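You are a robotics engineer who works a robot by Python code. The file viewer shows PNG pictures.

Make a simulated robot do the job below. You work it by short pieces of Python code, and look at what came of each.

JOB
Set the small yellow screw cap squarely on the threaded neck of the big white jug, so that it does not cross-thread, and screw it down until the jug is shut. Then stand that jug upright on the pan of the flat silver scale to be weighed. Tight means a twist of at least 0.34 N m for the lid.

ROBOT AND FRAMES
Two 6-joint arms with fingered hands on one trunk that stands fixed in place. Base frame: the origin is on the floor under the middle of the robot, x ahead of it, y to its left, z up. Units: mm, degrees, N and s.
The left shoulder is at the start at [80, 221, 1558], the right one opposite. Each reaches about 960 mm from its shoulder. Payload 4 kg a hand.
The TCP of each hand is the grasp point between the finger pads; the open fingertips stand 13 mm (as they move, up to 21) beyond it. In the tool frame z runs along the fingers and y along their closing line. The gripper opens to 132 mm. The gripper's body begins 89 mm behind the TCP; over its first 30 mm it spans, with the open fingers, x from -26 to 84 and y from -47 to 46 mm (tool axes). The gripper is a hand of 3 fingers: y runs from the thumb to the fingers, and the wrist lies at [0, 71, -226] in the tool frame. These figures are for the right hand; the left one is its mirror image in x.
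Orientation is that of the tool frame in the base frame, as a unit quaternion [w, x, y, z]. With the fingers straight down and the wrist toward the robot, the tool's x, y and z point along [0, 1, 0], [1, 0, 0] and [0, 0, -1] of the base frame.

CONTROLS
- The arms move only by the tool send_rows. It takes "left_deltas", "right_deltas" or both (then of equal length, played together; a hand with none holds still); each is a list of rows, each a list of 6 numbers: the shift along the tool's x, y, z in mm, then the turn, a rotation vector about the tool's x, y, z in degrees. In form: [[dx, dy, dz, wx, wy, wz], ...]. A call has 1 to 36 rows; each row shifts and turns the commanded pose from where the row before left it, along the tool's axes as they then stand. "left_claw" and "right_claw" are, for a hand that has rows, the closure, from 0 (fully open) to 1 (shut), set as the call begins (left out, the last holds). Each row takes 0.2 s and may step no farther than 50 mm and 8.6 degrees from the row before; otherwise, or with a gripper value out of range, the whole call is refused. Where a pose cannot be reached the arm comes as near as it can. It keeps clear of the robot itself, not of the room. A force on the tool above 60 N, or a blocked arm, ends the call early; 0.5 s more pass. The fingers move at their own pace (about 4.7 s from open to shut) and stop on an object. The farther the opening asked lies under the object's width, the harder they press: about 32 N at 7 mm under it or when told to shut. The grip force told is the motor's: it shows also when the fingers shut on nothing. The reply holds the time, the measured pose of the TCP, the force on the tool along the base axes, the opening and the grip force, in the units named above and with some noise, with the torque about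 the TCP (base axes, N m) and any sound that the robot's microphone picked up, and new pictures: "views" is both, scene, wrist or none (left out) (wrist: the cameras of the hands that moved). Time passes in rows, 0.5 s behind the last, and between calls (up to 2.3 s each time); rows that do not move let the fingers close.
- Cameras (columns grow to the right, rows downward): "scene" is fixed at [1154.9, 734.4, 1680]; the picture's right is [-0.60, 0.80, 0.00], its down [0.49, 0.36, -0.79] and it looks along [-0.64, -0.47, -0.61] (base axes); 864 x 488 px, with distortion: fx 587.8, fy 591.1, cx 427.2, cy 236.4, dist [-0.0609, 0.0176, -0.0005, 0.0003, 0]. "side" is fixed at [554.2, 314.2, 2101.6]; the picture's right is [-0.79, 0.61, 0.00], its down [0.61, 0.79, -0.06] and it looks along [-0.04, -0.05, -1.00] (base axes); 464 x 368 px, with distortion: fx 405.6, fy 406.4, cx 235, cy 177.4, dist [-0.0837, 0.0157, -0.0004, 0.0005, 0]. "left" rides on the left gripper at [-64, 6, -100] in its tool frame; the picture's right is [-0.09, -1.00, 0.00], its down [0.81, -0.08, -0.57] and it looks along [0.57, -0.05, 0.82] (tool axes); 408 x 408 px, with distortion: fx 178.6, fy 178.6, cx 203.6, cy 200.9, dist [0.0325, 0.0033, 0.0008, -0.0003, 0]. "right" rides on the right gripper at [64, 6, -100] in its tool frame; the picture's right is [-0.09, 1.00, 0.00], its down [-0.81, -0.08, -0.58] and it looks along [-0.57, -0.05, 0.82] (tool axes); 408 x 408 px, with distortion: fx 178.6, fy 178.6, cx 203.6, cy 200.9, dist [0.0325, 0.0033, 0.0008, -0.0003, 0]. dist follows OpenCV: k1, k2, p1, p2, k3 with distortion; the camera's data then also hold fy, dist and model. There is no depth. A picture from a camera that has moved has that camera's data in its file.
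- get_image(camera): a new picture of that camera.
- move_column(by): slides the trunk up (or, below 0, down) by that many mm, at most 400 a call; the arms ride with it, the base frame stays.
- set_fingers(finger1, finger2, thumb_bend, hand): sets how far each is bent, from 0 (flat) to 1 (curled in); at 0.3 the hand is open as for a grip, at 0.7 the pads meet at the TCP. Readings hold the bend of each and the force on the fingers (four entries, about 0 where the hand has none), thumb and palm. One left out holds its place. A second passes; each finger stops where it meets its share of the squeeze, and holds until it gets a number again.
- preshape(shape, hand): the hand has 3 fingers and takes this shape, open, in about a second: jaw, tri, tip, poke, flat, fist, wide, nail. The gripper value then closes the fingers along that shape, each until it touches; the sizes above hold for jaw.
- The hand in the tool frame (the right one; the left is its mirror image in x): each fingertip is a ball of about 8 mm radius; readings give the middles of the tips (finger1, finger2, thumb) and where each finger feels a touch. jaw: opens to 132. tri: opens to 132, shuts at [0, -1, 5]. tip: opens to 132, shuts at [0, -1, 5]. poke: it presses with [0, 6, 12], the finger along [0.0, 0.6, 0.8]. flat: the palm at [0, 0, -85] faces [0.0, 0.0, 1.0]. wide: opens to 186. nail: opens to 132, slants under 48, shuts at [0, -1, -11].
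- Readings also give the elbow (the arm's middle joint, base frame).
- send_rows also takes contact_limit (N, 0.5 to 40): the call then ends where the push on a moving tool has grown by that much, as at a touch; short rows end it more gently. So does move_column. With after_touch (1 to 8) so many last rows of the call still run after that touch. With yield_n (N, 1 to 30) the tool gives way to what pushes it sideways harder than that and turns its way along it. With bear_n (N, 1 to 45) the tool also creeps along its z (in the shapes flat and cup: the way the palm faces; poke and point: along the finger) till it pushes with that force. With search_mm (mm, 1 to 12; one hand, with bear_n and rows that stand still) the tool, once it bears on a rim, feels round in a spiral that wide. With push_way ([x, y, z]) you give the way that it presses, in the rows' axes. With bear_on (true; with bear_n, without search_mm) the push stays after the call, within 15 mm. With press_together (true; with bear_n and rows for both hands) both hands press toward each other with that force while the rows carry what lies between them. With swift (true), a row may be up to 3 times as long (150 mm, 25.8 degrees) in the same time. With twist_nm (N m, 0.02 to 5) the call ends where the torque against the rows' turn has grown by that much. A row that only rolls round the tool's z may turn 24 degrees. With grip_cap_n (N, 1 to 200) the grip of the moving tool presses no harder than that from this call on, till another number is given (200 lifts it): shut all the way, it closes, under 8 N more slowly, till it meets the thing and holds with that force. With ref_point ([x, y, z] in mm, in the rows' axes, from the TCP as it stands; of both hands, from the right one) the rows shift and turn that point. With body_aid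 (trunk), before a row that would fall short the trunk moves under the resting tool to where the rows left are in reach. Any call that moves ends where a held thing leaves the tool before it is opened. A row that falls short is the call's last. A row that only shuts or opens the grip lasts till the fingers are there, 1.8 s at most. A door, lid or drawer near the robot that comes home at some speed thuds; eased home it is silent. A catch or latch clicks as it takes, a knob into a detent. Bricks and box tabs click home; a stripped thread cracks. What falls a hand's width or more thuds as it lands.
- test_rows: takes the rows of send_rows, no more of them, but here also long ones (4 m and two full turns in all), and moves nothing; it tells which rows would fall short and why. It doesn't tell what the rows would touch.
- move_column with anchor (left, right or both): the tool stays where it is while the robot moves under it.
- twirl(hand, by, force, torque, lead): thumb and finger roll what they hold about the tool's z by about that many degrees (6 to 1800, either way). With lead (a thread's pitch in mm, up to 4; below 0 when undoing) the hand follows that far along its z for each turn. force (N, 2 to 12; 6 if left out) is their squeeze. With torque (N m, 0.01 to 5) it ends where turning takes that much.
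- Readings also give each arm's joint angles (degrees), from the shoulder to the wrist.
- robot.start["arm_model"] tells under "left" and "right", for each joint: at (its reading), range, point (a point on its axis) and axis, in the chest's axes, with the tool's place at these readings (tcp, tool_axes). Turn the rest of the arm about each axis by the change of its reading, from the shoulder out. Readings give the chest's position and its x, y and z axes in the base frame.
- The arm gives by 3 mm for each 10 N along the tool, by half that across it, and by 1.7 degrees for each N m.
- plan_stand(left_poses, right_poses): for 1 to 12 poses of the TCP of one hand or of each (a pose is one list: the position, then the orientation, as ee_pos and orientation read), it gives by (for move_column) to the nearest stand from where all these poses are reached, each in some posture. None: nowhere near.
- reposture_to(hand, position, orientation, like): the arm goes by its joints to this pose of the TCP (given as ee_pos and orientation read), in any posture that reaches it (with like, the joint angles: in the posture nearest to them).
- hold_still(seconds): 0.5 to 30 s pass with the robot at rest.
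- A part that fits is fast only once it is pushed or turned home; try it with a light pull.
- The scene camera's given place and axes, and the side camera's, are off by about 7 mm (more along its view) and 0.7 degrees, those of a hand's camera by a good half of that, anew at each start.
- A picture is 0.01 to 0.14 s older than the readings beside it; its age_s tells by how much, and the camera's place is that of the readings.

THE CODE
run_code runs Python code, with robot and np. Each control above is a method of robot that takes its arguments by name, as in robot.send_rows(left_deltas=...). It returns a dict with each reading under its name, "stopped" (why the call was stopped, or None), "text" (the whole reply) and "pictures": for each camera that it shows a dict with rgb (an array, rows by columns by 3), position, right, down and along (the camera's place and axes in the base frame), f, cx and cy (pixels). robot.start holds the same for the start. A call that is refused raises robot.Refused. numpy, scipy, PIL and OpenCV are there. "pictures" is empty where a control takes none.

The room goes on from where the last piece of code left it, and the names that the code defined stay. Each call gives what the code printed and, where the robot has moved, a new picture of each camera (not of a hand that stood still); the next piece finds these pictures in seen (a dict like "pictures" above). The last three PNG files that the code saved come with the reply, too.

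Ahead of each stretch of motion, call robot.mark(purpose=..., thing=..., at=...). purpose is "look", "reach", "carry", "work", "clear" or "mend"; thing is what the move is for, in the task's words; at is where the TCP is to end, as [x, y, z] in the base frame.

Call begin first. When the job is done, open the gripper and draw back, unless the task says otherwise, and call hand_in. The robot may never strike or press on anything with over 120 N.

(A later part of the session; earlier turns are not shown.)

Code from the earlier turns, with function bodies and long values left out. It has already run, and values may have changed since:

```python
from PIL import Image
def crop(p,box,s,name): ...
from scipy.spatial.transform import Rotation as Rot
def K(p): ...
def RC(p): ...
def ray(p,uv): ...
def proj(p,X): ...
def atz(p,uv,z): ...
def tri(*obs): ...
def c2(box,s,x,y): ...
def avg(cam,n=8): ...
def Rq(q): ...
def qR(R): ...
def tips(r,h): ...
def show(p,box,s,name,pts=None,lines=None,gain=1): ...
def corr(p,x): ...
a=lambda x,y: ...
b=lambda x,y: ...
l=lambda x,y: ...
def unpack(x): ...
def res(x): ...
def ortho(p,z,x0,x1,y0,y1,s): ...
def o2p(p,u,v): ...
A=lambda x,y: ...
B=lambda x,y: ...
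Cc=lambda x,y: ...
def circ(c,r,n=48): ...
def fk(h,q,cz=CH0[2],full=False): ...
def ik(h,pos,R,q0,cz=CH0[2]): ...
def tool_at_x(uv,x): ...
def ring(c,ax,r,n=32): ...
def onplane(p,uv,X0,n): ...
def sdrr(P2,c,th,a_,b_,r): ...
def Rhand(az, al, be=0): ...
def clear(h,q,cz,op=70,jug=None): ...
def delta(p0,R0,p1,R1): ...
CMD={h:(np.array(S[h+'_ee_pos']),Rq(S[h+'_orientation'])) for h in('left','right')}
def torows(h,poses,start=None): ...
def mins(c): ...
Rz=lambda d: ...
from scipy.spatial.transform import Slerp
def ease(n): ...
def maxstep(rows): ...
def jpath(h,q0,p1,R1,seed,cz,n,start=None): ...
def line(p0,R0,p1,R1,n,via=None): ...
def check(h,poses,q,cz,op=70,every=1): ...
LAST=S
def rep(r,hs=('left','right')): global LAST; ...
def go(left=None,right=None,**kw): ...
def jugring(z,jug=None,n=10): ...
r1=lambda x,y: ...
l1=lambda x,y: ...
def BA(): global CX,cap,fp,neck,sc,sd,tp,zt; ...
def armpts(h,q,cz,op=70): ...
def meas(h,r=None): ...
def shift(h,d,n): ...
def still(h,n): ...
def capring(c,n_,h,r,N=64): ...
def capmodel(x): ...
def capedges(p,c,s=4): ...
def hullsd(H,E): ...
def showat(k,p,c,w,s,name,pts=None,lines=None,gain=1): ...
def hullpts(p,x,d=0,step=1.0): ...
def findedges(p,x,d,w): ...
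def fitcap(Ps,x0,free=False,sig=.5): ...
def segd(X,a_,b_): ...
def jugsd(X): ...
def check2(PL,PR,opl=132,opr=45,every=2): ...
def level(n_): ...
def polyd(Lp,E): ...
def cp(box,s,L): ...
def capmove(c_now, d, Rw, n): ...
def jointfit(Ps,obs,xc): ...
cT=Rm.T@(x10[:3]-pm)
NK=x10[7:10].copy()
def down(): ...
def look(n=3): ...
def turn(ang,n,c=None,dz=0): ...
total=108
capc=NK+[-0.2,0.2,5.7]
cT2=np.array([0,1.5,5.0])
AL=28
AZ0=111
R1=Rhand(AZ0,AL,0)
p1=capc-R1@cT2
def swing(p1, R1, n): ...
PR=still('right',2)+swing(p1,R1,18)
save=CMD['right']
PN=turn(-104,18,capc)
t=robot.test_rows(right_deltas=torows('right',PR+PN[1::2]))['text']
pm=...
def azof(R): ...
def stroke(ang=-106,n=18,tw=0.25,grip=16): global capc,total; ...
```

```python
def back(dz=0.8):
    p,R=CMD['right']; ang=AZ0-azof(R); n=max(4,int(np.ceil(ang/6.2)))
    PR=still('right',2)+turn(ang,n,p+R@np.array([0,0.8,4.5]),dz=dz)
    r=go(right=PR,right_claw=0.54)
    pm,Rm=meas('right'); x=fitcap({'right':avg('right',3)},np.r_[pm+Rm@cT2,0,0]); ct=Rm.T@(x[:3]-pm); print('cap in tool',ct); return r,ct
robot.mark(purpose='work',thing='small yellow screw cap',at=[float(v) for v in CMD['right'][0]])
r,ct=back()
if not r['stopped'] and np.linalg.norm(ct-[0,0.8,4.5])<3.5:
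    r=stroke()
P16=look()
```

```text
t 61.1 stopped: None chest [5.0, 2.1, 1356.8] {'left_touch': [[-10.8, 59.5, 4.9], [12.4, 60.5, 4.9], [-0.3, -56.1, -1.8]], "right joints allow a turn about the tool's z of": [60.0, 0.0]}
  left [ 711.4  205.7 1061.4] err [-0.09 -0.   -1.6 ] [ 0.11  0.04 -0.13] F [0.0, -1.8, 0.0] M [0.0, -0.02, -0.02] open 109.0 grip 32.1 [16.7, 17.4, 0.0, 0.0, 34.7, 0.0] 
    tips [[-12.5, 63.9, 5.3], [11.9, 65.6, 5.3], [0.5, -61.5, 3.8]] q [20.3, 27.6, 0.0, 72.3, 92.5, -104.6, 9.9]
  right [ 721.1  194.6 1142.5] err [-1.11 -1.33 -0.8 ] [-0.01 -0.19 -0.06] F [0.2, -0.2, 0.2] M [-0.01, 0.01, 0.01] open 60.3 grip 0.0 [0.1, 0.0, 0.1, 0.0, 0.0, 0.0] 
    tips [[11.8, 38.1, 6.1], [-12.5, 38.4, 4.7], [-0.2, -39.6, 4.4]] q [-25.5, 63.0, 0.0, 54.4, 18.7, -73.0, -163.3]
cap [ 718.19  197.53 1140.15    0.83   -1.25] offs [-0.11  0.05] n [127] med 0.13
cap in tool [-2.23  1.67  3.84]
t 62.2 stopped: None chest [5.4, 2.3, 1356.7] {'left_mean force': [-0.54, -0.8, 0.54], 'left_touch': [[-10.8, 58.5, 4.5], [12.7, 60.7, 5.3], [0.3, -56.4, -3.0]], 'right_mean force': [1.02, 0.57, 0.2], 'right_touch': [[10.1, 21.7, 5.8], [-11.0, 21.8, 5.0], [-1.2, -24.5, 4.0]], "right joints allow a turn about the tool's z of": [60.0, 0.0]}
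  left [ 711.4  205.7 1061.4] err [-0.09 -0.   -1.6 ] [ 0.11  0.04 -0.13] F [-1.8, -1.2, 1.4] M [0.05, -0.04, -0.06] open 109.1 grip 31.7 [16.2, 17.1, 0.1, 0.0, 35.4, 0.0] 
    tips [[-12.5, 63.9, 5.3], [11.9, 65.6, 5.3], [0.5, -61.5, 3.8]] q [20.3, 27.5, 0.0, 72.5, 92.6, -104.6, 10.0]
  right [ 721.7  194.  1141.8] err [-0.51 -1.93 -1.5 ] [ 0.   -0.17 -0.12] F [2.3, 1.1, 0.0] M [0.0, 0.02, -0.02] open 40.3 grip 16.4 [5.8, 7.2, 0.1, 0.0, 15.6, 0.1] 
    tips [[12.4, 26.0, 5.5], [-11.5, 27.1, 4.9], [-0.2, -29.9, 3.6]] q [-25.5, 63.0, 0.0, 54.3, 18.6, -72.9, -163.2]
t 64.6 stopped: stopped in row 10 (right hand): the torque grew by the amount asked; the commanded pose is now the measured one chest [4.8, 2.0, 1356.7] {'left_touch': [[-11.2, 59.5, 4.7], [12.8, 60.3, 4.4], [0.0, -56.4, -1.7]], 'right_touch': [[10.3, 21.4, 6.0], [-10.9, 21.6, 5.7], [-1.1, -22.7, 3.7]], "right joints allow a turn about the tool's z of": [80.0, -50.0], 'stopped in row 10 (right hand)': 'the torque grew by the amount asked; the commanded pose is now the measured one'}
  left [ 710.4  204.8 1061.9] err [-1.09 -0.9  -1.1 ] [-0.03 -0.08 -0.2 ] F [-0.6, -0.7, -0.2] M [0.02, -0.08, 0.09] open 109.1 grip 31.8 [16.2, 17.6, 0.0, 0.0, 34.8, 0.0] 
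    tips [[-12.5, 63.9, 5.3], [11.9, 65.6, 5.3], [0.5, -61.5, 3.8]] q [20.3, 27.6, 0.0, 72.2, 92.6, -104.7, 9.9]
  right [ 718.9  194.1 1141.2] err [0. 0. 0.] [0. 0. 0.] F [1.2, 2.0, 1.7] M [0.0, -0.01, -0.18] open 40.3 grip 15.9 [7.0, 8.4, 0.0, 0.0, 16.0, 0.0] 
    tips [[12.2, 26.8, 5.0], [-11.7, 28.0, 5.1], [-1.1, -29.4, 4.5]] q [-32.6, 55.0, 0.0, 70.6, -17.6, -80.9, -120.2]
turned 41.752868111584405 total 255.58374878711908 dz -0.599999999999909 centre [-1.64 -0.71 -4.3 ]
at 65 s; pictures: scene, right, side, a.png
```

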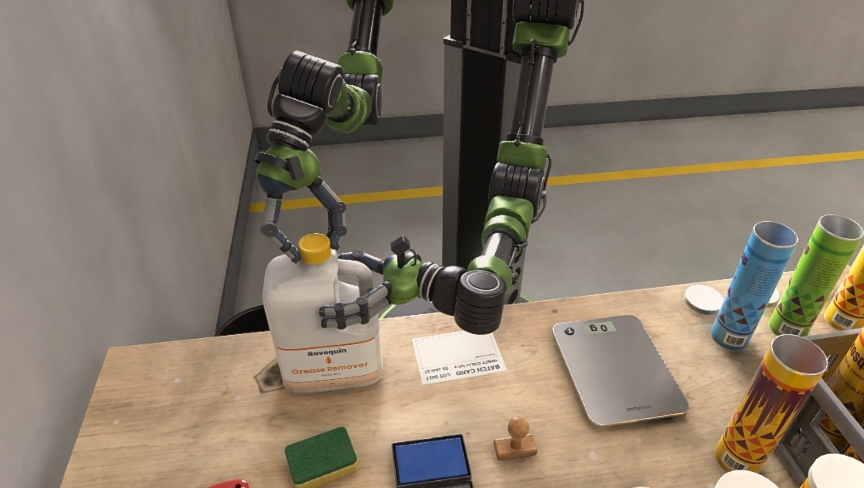

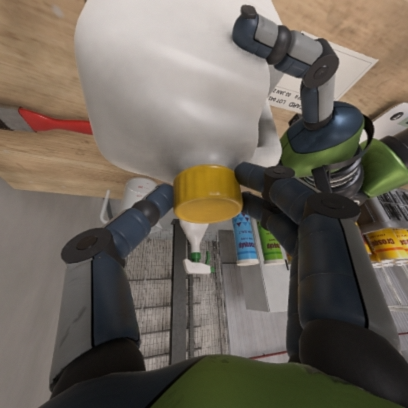

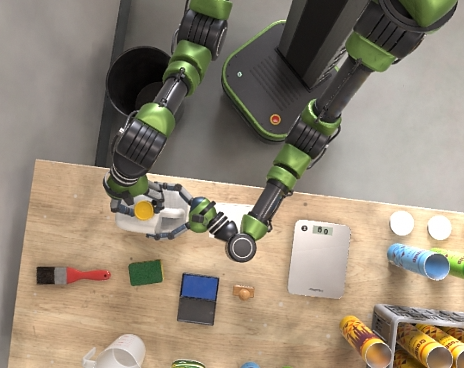

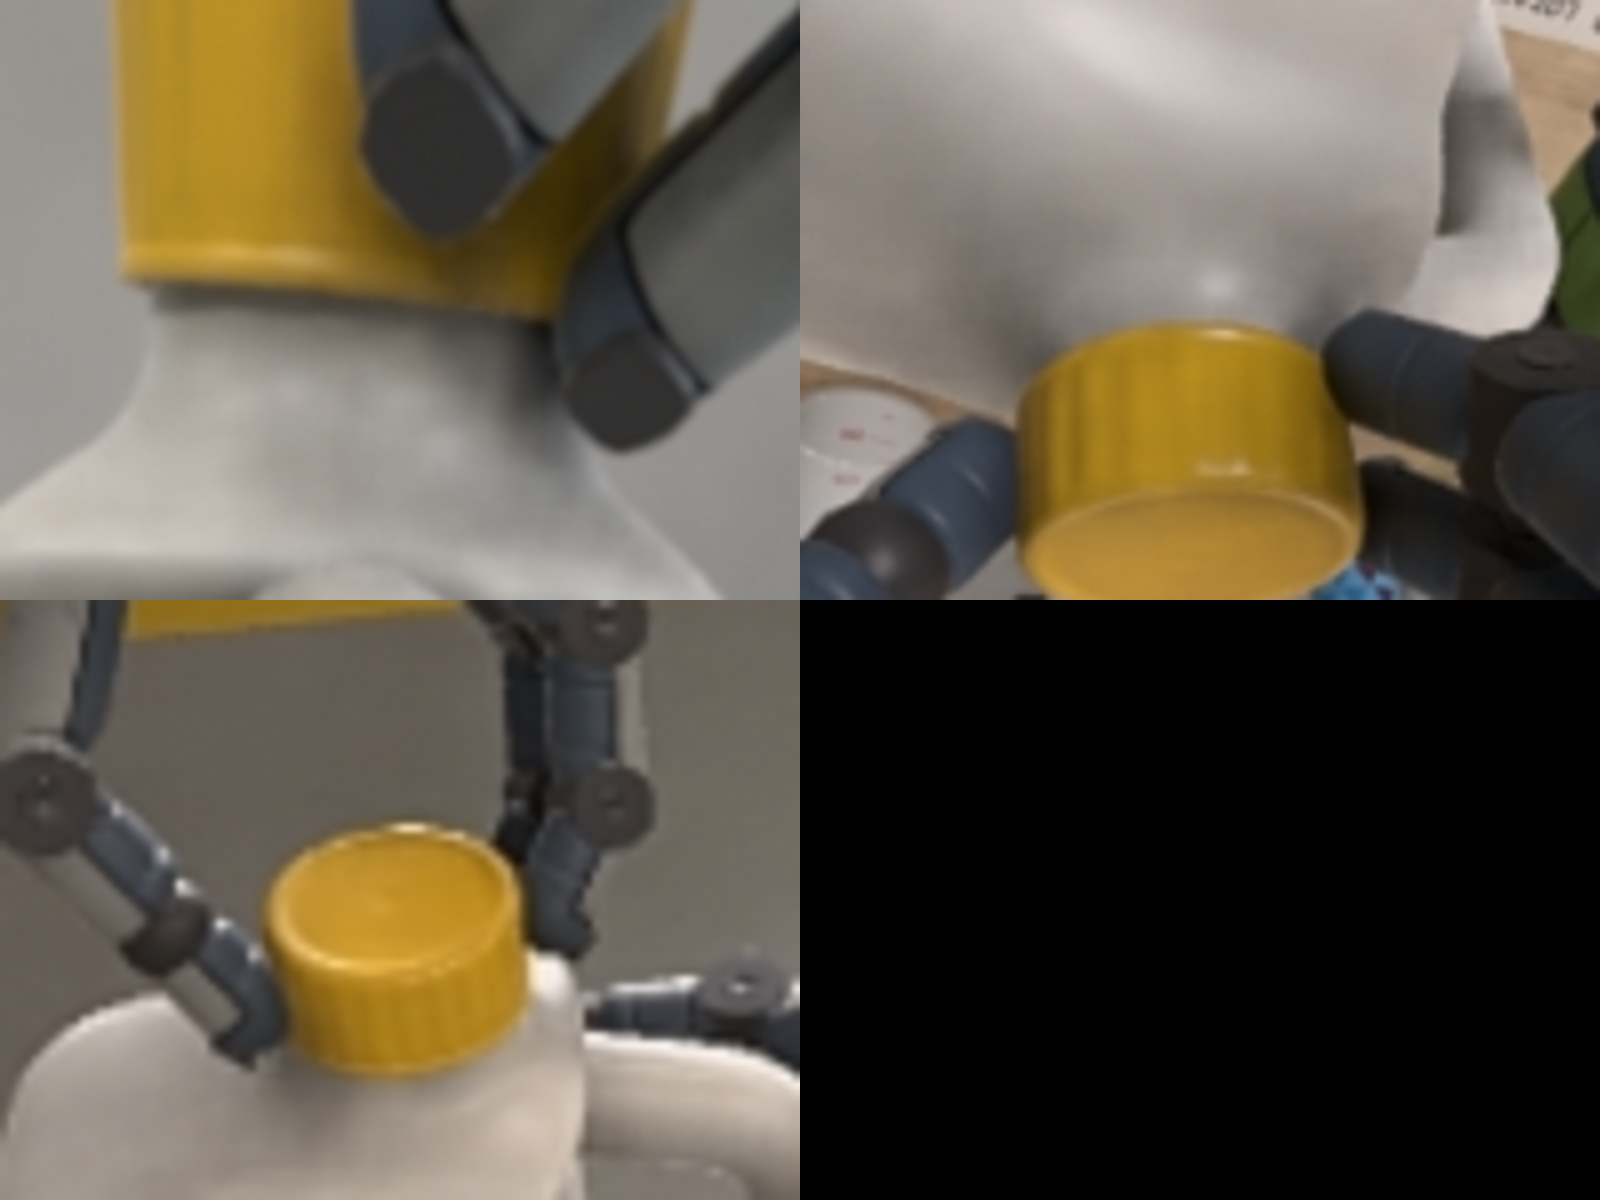

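```python
CMD['right']=meas('right'); cT3=np.array([-2.0,1.0,4.0]); a_ref=azof(CMD['right'][1]); tot0=total
def nudge(ang,n,tw=0.65,**kw):
    p,R=CMD['right']; r=go(right=turn(ang,n,p+R@cT3,dz=ang/360*4),twist_nm=tw,**kw)
    print('   total',round(tot0+a_ref-azof(meas('right')[1]),1),'Mz right',r['right_moment'][2],'left',r['left_moment'][2]); return r
r=nudge(-8,5,grip_cap_n=26)
for i in range(4):
    if r['stopped'] or r['right_moment'][2]>0.4: break
    r=nudge(-5,3,tw=0.4)
P17=look()
```

```text
t 66.2 stopped: None chest [4.7, 2.2, 1357.2] {'left_touch': [[-11.3, 59.0, 4.7], [11.7, 59.7, 5.4], [0.3, -56.4, -1.3]], 'right_touch': [[10.2, 21.0, 6.6], [-11.4, 23.5, 4.6], [-0.7, -23.7, 4.1]], "right joints allow a turn about the tool's z of": [90.0, -50.0]}
  left [ 711.9  205.3 1061.7] err [ 0.41 -0.4  -1.3 ] [ 0.04 -0.11 -1.  ] F [1.3, -1.0, 0.6] M [0.01, -0.03, -0.44] open 109.1 grip 32.1 [16.5, 17.7, 0.0, 0.0, 34.7, 0.1] 
    tips [[-12.5, 63.9, 5.3], [11.9, 65.6, 5.3], [0.5, -61.5, 3.8]] q [20.3, 28.2, 0.0, 71.4, 92.6, -105.4, 9.6]
  right [ 719.1  194.6 1141.1] err [ 0.72  0.41 -0.01] [-0.17 -0.06  1.04] F [-0.3, 1.3, 0.4] M [0.02, 0.03, 0.51] open 40.4 grip 25.8 [13.9, 13.8, 0.0, 0.0, 23.6, 0.1] 
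    tips [[12.3, 26.8, 5.1], [-11.7, 28.0, 5.1], [0.3, -29.4, 2.6]] q [-33.9, 55.0, 0.0, 70.6, -23.4, -83.1, -113.9]
   total 262.5 Mz right 0.51 left -0.44
at 66 s; pictures: scene, right, side, a.png
```

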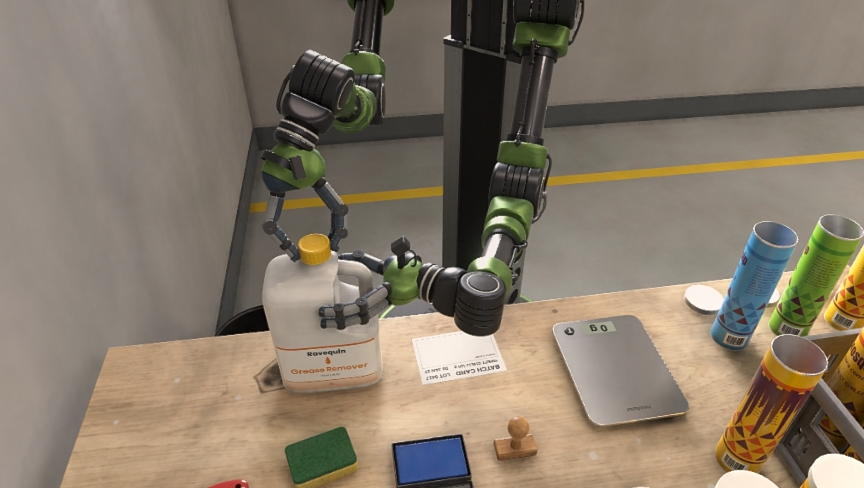

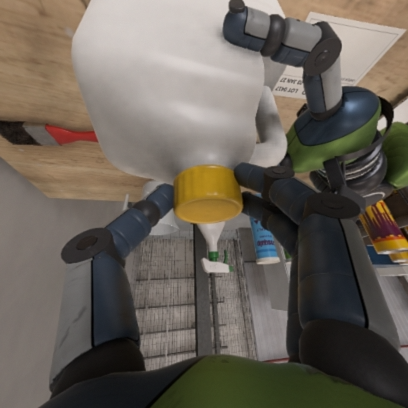

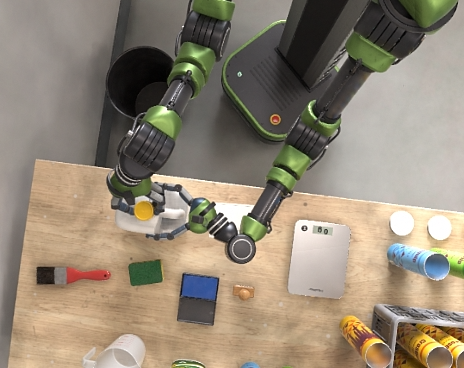

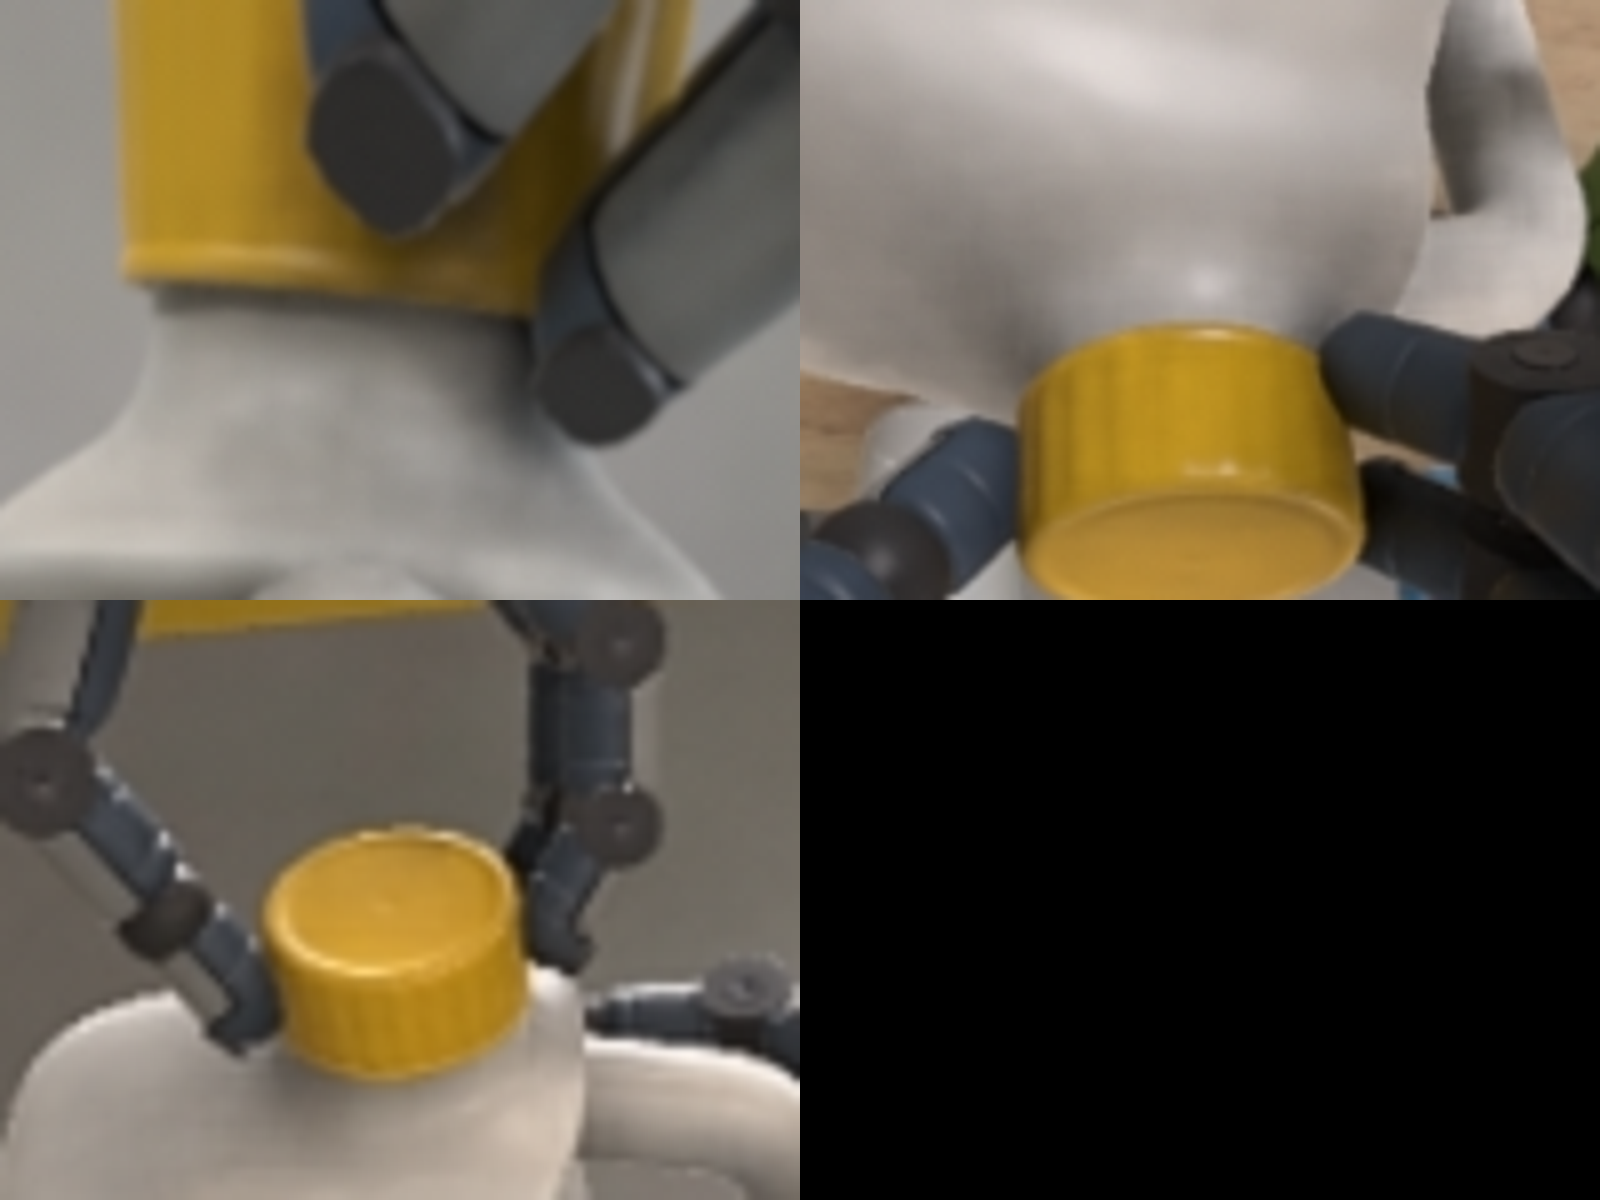

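```python
p,R=CMD['right']; PR=turn(-1.6,2,p+R@cT3); PR+=PR[-1:]*2
r=go(right=PR); print('total',round(tot0+a_ref-azof(meas('right')[1]),1))
P18=look(5)
x18=fitcap({k:P18[k] for k in('scene','right')},np.r_[capc-[0,0,2],0,0],True)
```

```text
t 67.4 stopped: None chest [4.9, 2.0, 1357.2] {'left_mean force': [0.77, 1.04, 0.96], 'left_touch': [[-11.6, 59.2, 5.3], [12.1, 60.0, 4.7], [0.9, -55.8, -1.2]], 'right_mean force': [-0.85, 0.08, 0.3], 'right_touch': [[10.4, 20.8, 5.9], [-11.3, 23.3, 3.8], [0.3, -23.1, 4.0]], "right joints allow a turn about the tool's z of": [90.0, -50.0]}
  left [ 711.9  205.3 1061.7] err [ 0.41 -0.4  -1.3 ] [ 0.04 -0.11 -1.  ] F [0.2, 0.9, -0.4] M [0.03, -0.07, -0.43] open 109.1 grip 32.5 [16.8, 18.0, 0.0, 0.1, 34.2, 0.0] 
    tips [[-12.5, 63.9, 5.3], [11.9, 65.6, 5.3], [0.5, -61.5, 3.8]] q [20.3, 28.2, 0.0, 71.4, 92.6, -105.5, 9.6]
  right [ 720.   195.4 1139.9] err [ 1.73  1.19 -1.21] [-0.31  0.03  0.78] F [-2.4, 1.1, -0.7] M [-0.05, 0.02, 0.52] open 40.4 grip 26.0 [14.0, 13.3, 0.1, 0.0, 24.0, 0.0] 
    tips [[12.3, 26.8, 5.1], [-11.7, 28.0, 5.1], [-0.4, -29.3, 4.0]] q [-34.4, 55.2, 0.0, 70.2, -25.0, -83.9, -112.2]
total 264.4
cap [ 719.72  198.14 1141.16    0.09    1.13   23.     22.76] offs [ 0.2   0.76  0.07 -0.01] n [78, 152] med 0.1
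at 67 s; pictures: scene, side, a.png
```

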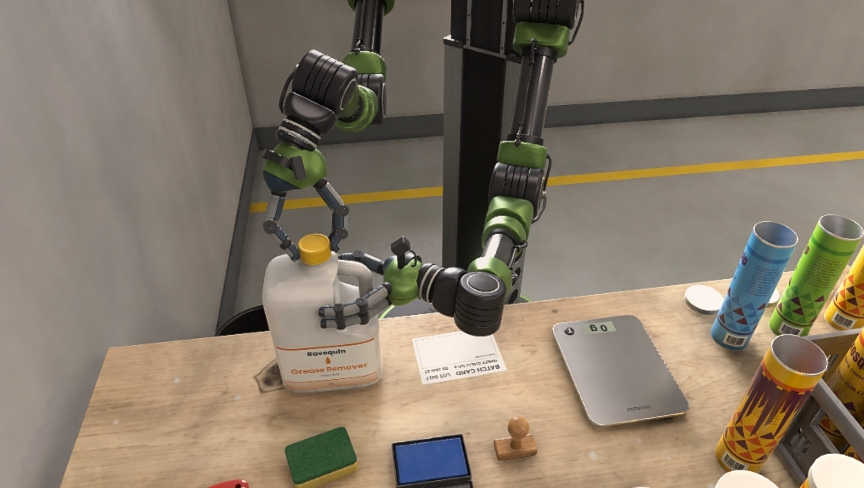

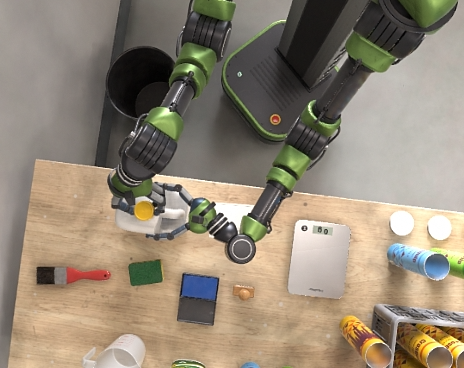

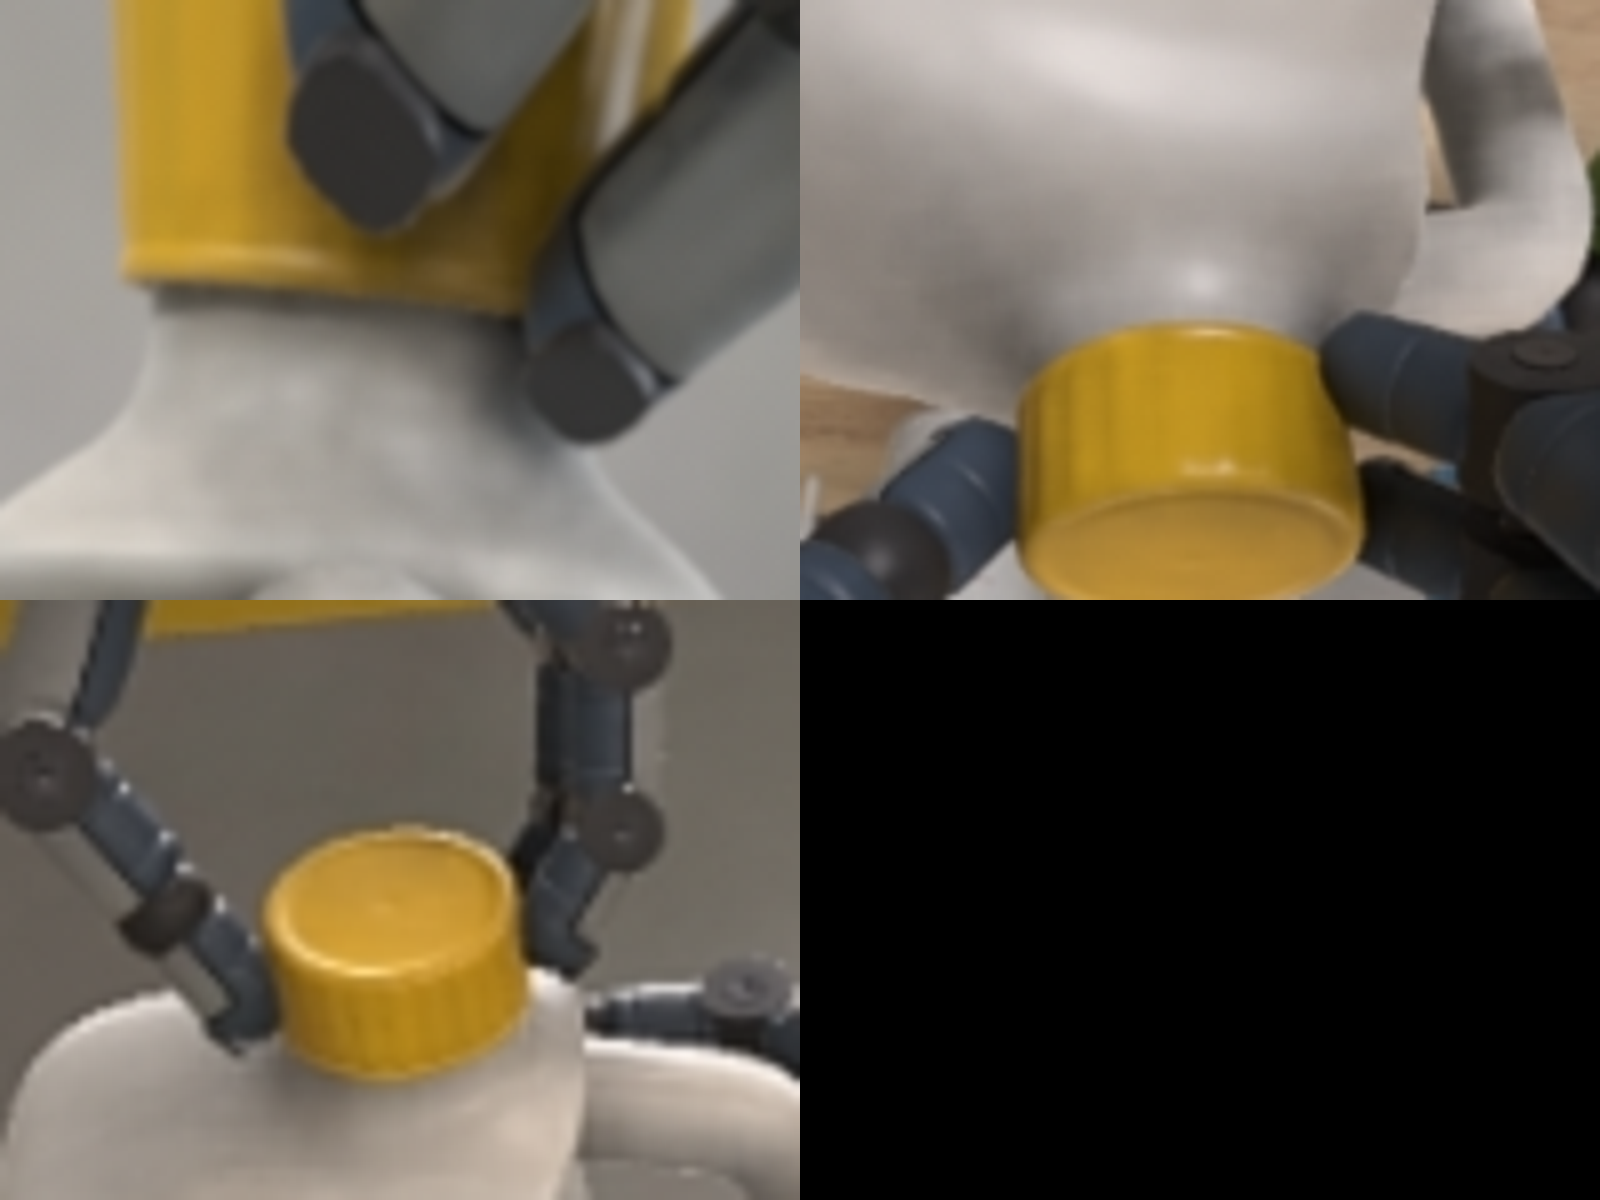

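```python
p,R=CMD['right']; PR=turn(-6,6,p+R@cT3); PR+=PR[-1:]
r=go(right=PR,twist_nm=0.18); print('total',round(tot0+a_ref-azof(meas('right')[1]),1))
P19=look(5)
```

```text
t 69.3 stopped: None chest [4.4, 2.0, 1357.3] {'left_touch': [[-11.3, 59.5, 5.2], [12.3, 59.6, 4.9], [-0.4, -56.2, -1.2]], 'right_touch': [[9.9, 20.3, 4.3], [-9.8, 22.9, 4.7], [0.1, -22.6, 4.0]], "right joints allow a turn about the tool's z of": [90.0, -60.0]}
  left [ 712.3  205.3 1061.8] err [ 0.81 -0.4  -1.2 ] [-0.11 -0.04 -1.21] F [2.4, 0.9, 0.5] M [-0.04, 0.01, -0.54] open 109.1 grip 32.2 [17.0, 18.5, 0.0, 0.1, 32.9, 0.0] 
    tips [[-12.5, 63.9, 5.3], [11.9, 65.6, 5.3], [0.5, -61.5, 3.8]] q [20.3, 28.4, 0.0, 71.0, 92.6, -105.6, 9.5]
  right [ 720.9  196.2 1142.1] err [3.01 1.86 0.99] [-0.34 -0.1   0.87] F [-4.1, -0.6, 0.0] M [-0.04, 0.09, 0.61] open 40.4 grip 26.0 [16.4, 12.5, 0.1, 0.0, 23.6, 0.0] 
    tips [[12.3, 26.8, 5.1], [-11.7, 28.0, 5.1], [-0.4, -29.3, 4.0]] q [-35.6, 55.7, 0.0, 69.2, -29.5, -85.9, -106.7]
total 270.3
at 69 s; pictures: scene, right, side, a.png
```

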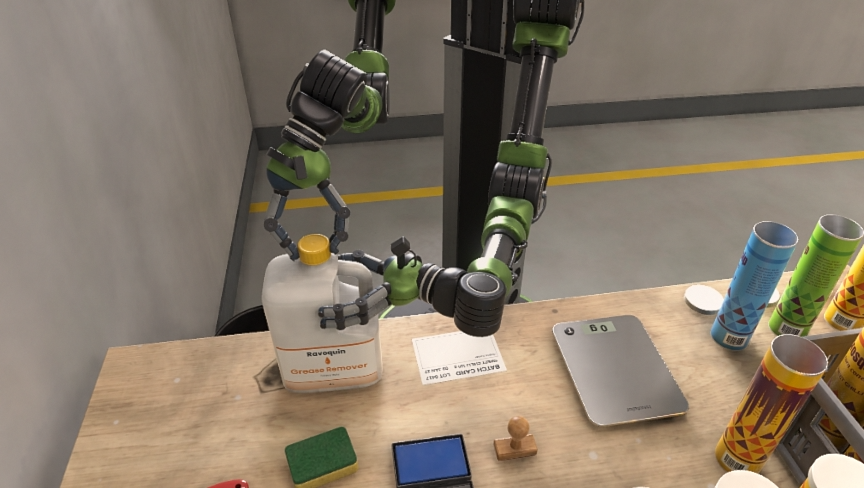

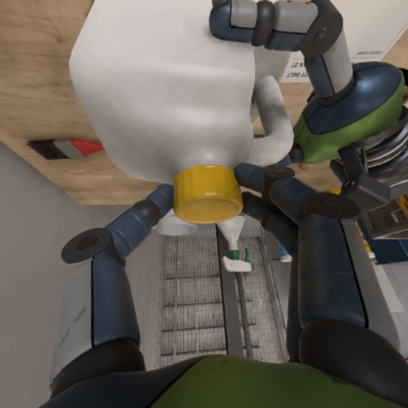

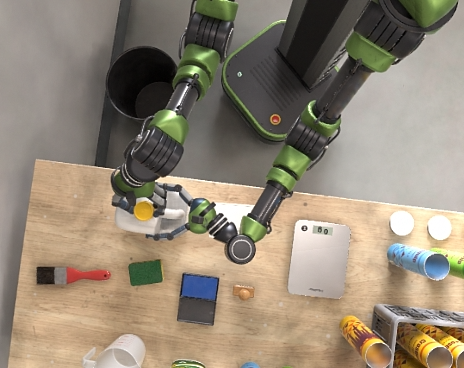

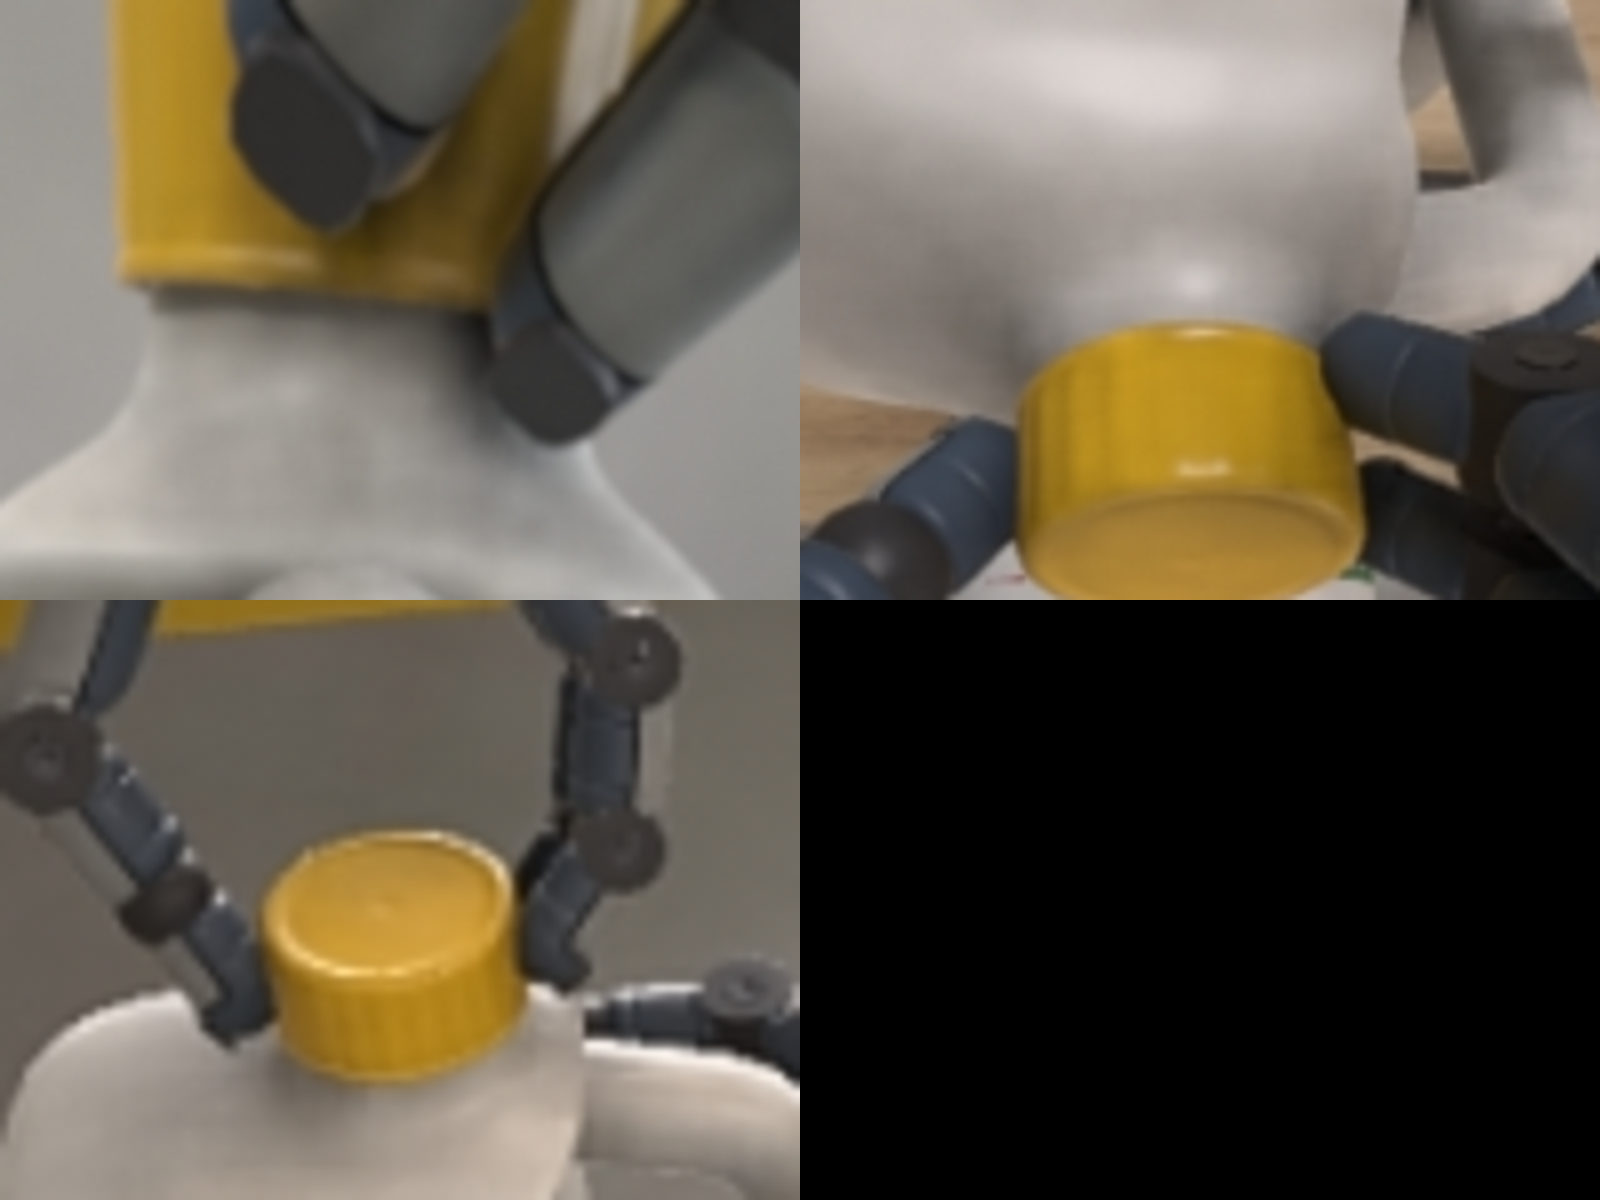

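```python
p,R=CMD['right']; pE=np.array([680,60,1250.])
PR=still('right',3)+line(p,R,pE,R,11,via=p+[-10,-15,85])
check2(still('left',14),PR,115,70,2)
t=robot.test_rows(right_deltas=torows('right',PR))['text']; print(t)
if t.startswith('every row'):
    robot.mark(purpose='clear',thing='small yellow screw cap',at=[float(v) for v in pE])
    r=go(right=PR,right_claw=0.3)
    S20=LAST; P20={c:avg(c,5) for c in('scene','left','side','right')}
    x20=fitcap({k:P20[k] for k in('scene','side','right')},np.r_[capc-[0,0,2],0,0],True)
    if not r['stopped']:
        robot.mark(purpose='carry',thing='big white jug',at=[449.,605.,1082.])
        PL=shift('left',[-3,5,30],5); PL+=PL[-1:]*2
        r=go(left=PL)
    P21={c:avg(c,4) for c in('scene','left','side')}
    W=Image.new('RGB',(1632,816))
    for i,Pn in enumerate((P20,P21)): W.paste(Image.fromarray(Pn['left']['rgb']).resize((816,816),Image.BICUBIC),(816*i,0))
    W.save('a.png')
    W=Image.new('RGB',(1600,1050))
    for i,Pn in enumerate((P20,P21)): W.paste(Image.fromarray(Pn['scene']['rgb']).crop((245,200,405,410)).resize((800,1050),Image.BICUBIC),(800*i,0))
    W.save('b.png')
```

```text
0 [  20.   28.    0.   71.   92. -105.   10.] 0.0 [ -36.   56.    0.   68.  -30.  -86. -106.] 0.0 jug L/R -4.0 10.0 arms 50.0 table ('fore', 102)
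2 [  20.   28.    0.   71.   92. -105.   10.] 0.0 [ -36.   56.    0.   68.  -30.  -86. -106.] 0.0 jug L/R -4.0 10.0 arms 50.0 table ('fore', 102)
4 [  20.   28.    0.   71.   92. -105.   10.] 0.0 [ -35.   57.    0.   70.  -30.  -88. -107.] 0.0 jug L/R -4.0 13.0 arms 58.0 table ('fore', 102)
6 [  20.   28.    0.   71.   92. -105.   10.] 0.0 [ -34.   58.    0.   74.  -29.  -92. -110.] 0.0 jug L/R -4.0 32.0 arms 80.0 table ('fore', 102)
8 [  20.   28.    0.   71.   92. -105.   10.] 0.0 [ -33.   57.    0.   80.  -28.  -97. -114.] 0.0 jug L/R -4.0 63.0 arms 113.0 table ('fore', 102)
10 [  20.   28.    0.   71.   92. -105.   10.] 0.0 [ -30.   56.    0.   87.  -27. -101. -118.] 0.0 jug L/R -4.0 94.0 arms 149.0 table ('fore', 102)
12 [  20.   28.    0.   71.   92. -105.   10.] 0.0 [ -27.   55.    0.   93.  -25. -104. -122.] 0.0 jug L/R -4.0 122.0 arms 170.0 table ('fore', 102)
13 [  20.   28.    0.   71.   92. -105.   10.] 0.0 [ -26.   55.    0.   95.  -24. -106. -123.] 0.0 jug L/R -4.0 133.0 arms 178.0 table ('fore', 102)
every row is in reach
right fingertips at the last pose, as now bent (base frame): [[655.0, 70.0, 1239.0], [666.0, 88.0, 1251.0], [705.0, 45.0, 1246.0]]
t 74.7 stopped: None chest [5.0, 1.4, 1357.5] {'left_touch': [[-11.2, 58.1, 5.3], [12.1, 60.1, 4.3], [0.1, -55.1, -1.3]], "right joints allow a turn about the tool's z of": [20.0, -60.0]}
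  left [ 712.   204.8 1061.7] err [ 0.51 -0.9  -1.3 ] [-0.02 -0.26 -0.49] F [0.8, 0.5, -0.3] M [0.0, -0.07, -0.13] open 109.1 grip 31.4 [16.2, 17.7, 0.0, 0.0, 33.9, 0.0] 
    tips [[-12.5, 63.9, 5.3], [11.9, 65.6, 5.3], [0.5, -61.5, 3.8]] q [20.3, 27.9, 0.0, 71.8, 92.6, -104.9, 9.7]
  right [ 681.9   61.5 1248.6] err [ 1.9  1.5 -1.4] [-0.1  -0.38 -0.05] F [-0.2, -1.0, -0.9] M [-0.02, 0.0, -0.04] open 92.1 grip 0.1 [0.1, 0.0, 0.1, 0.0, 0.1, 0.0] 
    tips [[11.7, 54.1, 4.6], [-11.8, 54.6, 6.4], [0.8, -54.9, 3.3]] q [-26.3, 54.4, 0.0, 95.6, -24.9, -105.5, -123.1]
cap [ 720.47  198.73 1140.29   -0.58    1.61   22.87   22.72] offs [ 0.09 -0.03  0.02  0.17 -0.13 -0.12] n [104, 65, 85] med 0.1
t 76.8 stopped: None chest [6.5, 2.5, 1357.4] {'left_mean force': [-0.14, 0.17, -8.72], 'left_touch': [[-10.8, 59.4, 4.8], [12.1, 60.8, 4.8], [0.1, -56.3, -2.4]], 'right_mean force': [0.35, 0.1, 0.14], "left joints allow a turn about the tool's z of": [190.0, -140.0]}
  left [ 707.8  211.8 1091.3] err [-0.69  1.1  -1.7 ] [ 0.15  0.38 -0.2 ] F [-0.9, 1.3, -9.1] M [0.22, 0.25, 0.0] open 109.1 grip 32.1 [16.6, 15.9, 0.1, 0.0, 33.2, 0.0] 
    tips [[-12.5, 63.9, 5.3], [12.0, 66.6, 5.1], [0.5, -61.5, 3.8]] q [21.1, 27.9, 0.0, 77.2, 93.9, -105.2, 15.5]
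  right [ 683.9   62.1 1247.7] err [ 3.9  2.1 -2.3] [-0.1  -0.38 -0.05] F [0.2, 0.1, -0.4] M [0.0, 0.0, -0.02] open 92.1 grip 0.0 [0.0, 0.1, 0.1, 0.0, 0.0, 0.0] 
    tips [[11.7, 54.1, 4.6], [-11.8, 54.6, 6.4], [0.8, -54.9, 3.3]] q [-26.3, 54.4, 0.0, 95.8, -24.9, -105.6, -123.2]
at 77 s; pictures: scene, right, left, side, a.png, b.png
```

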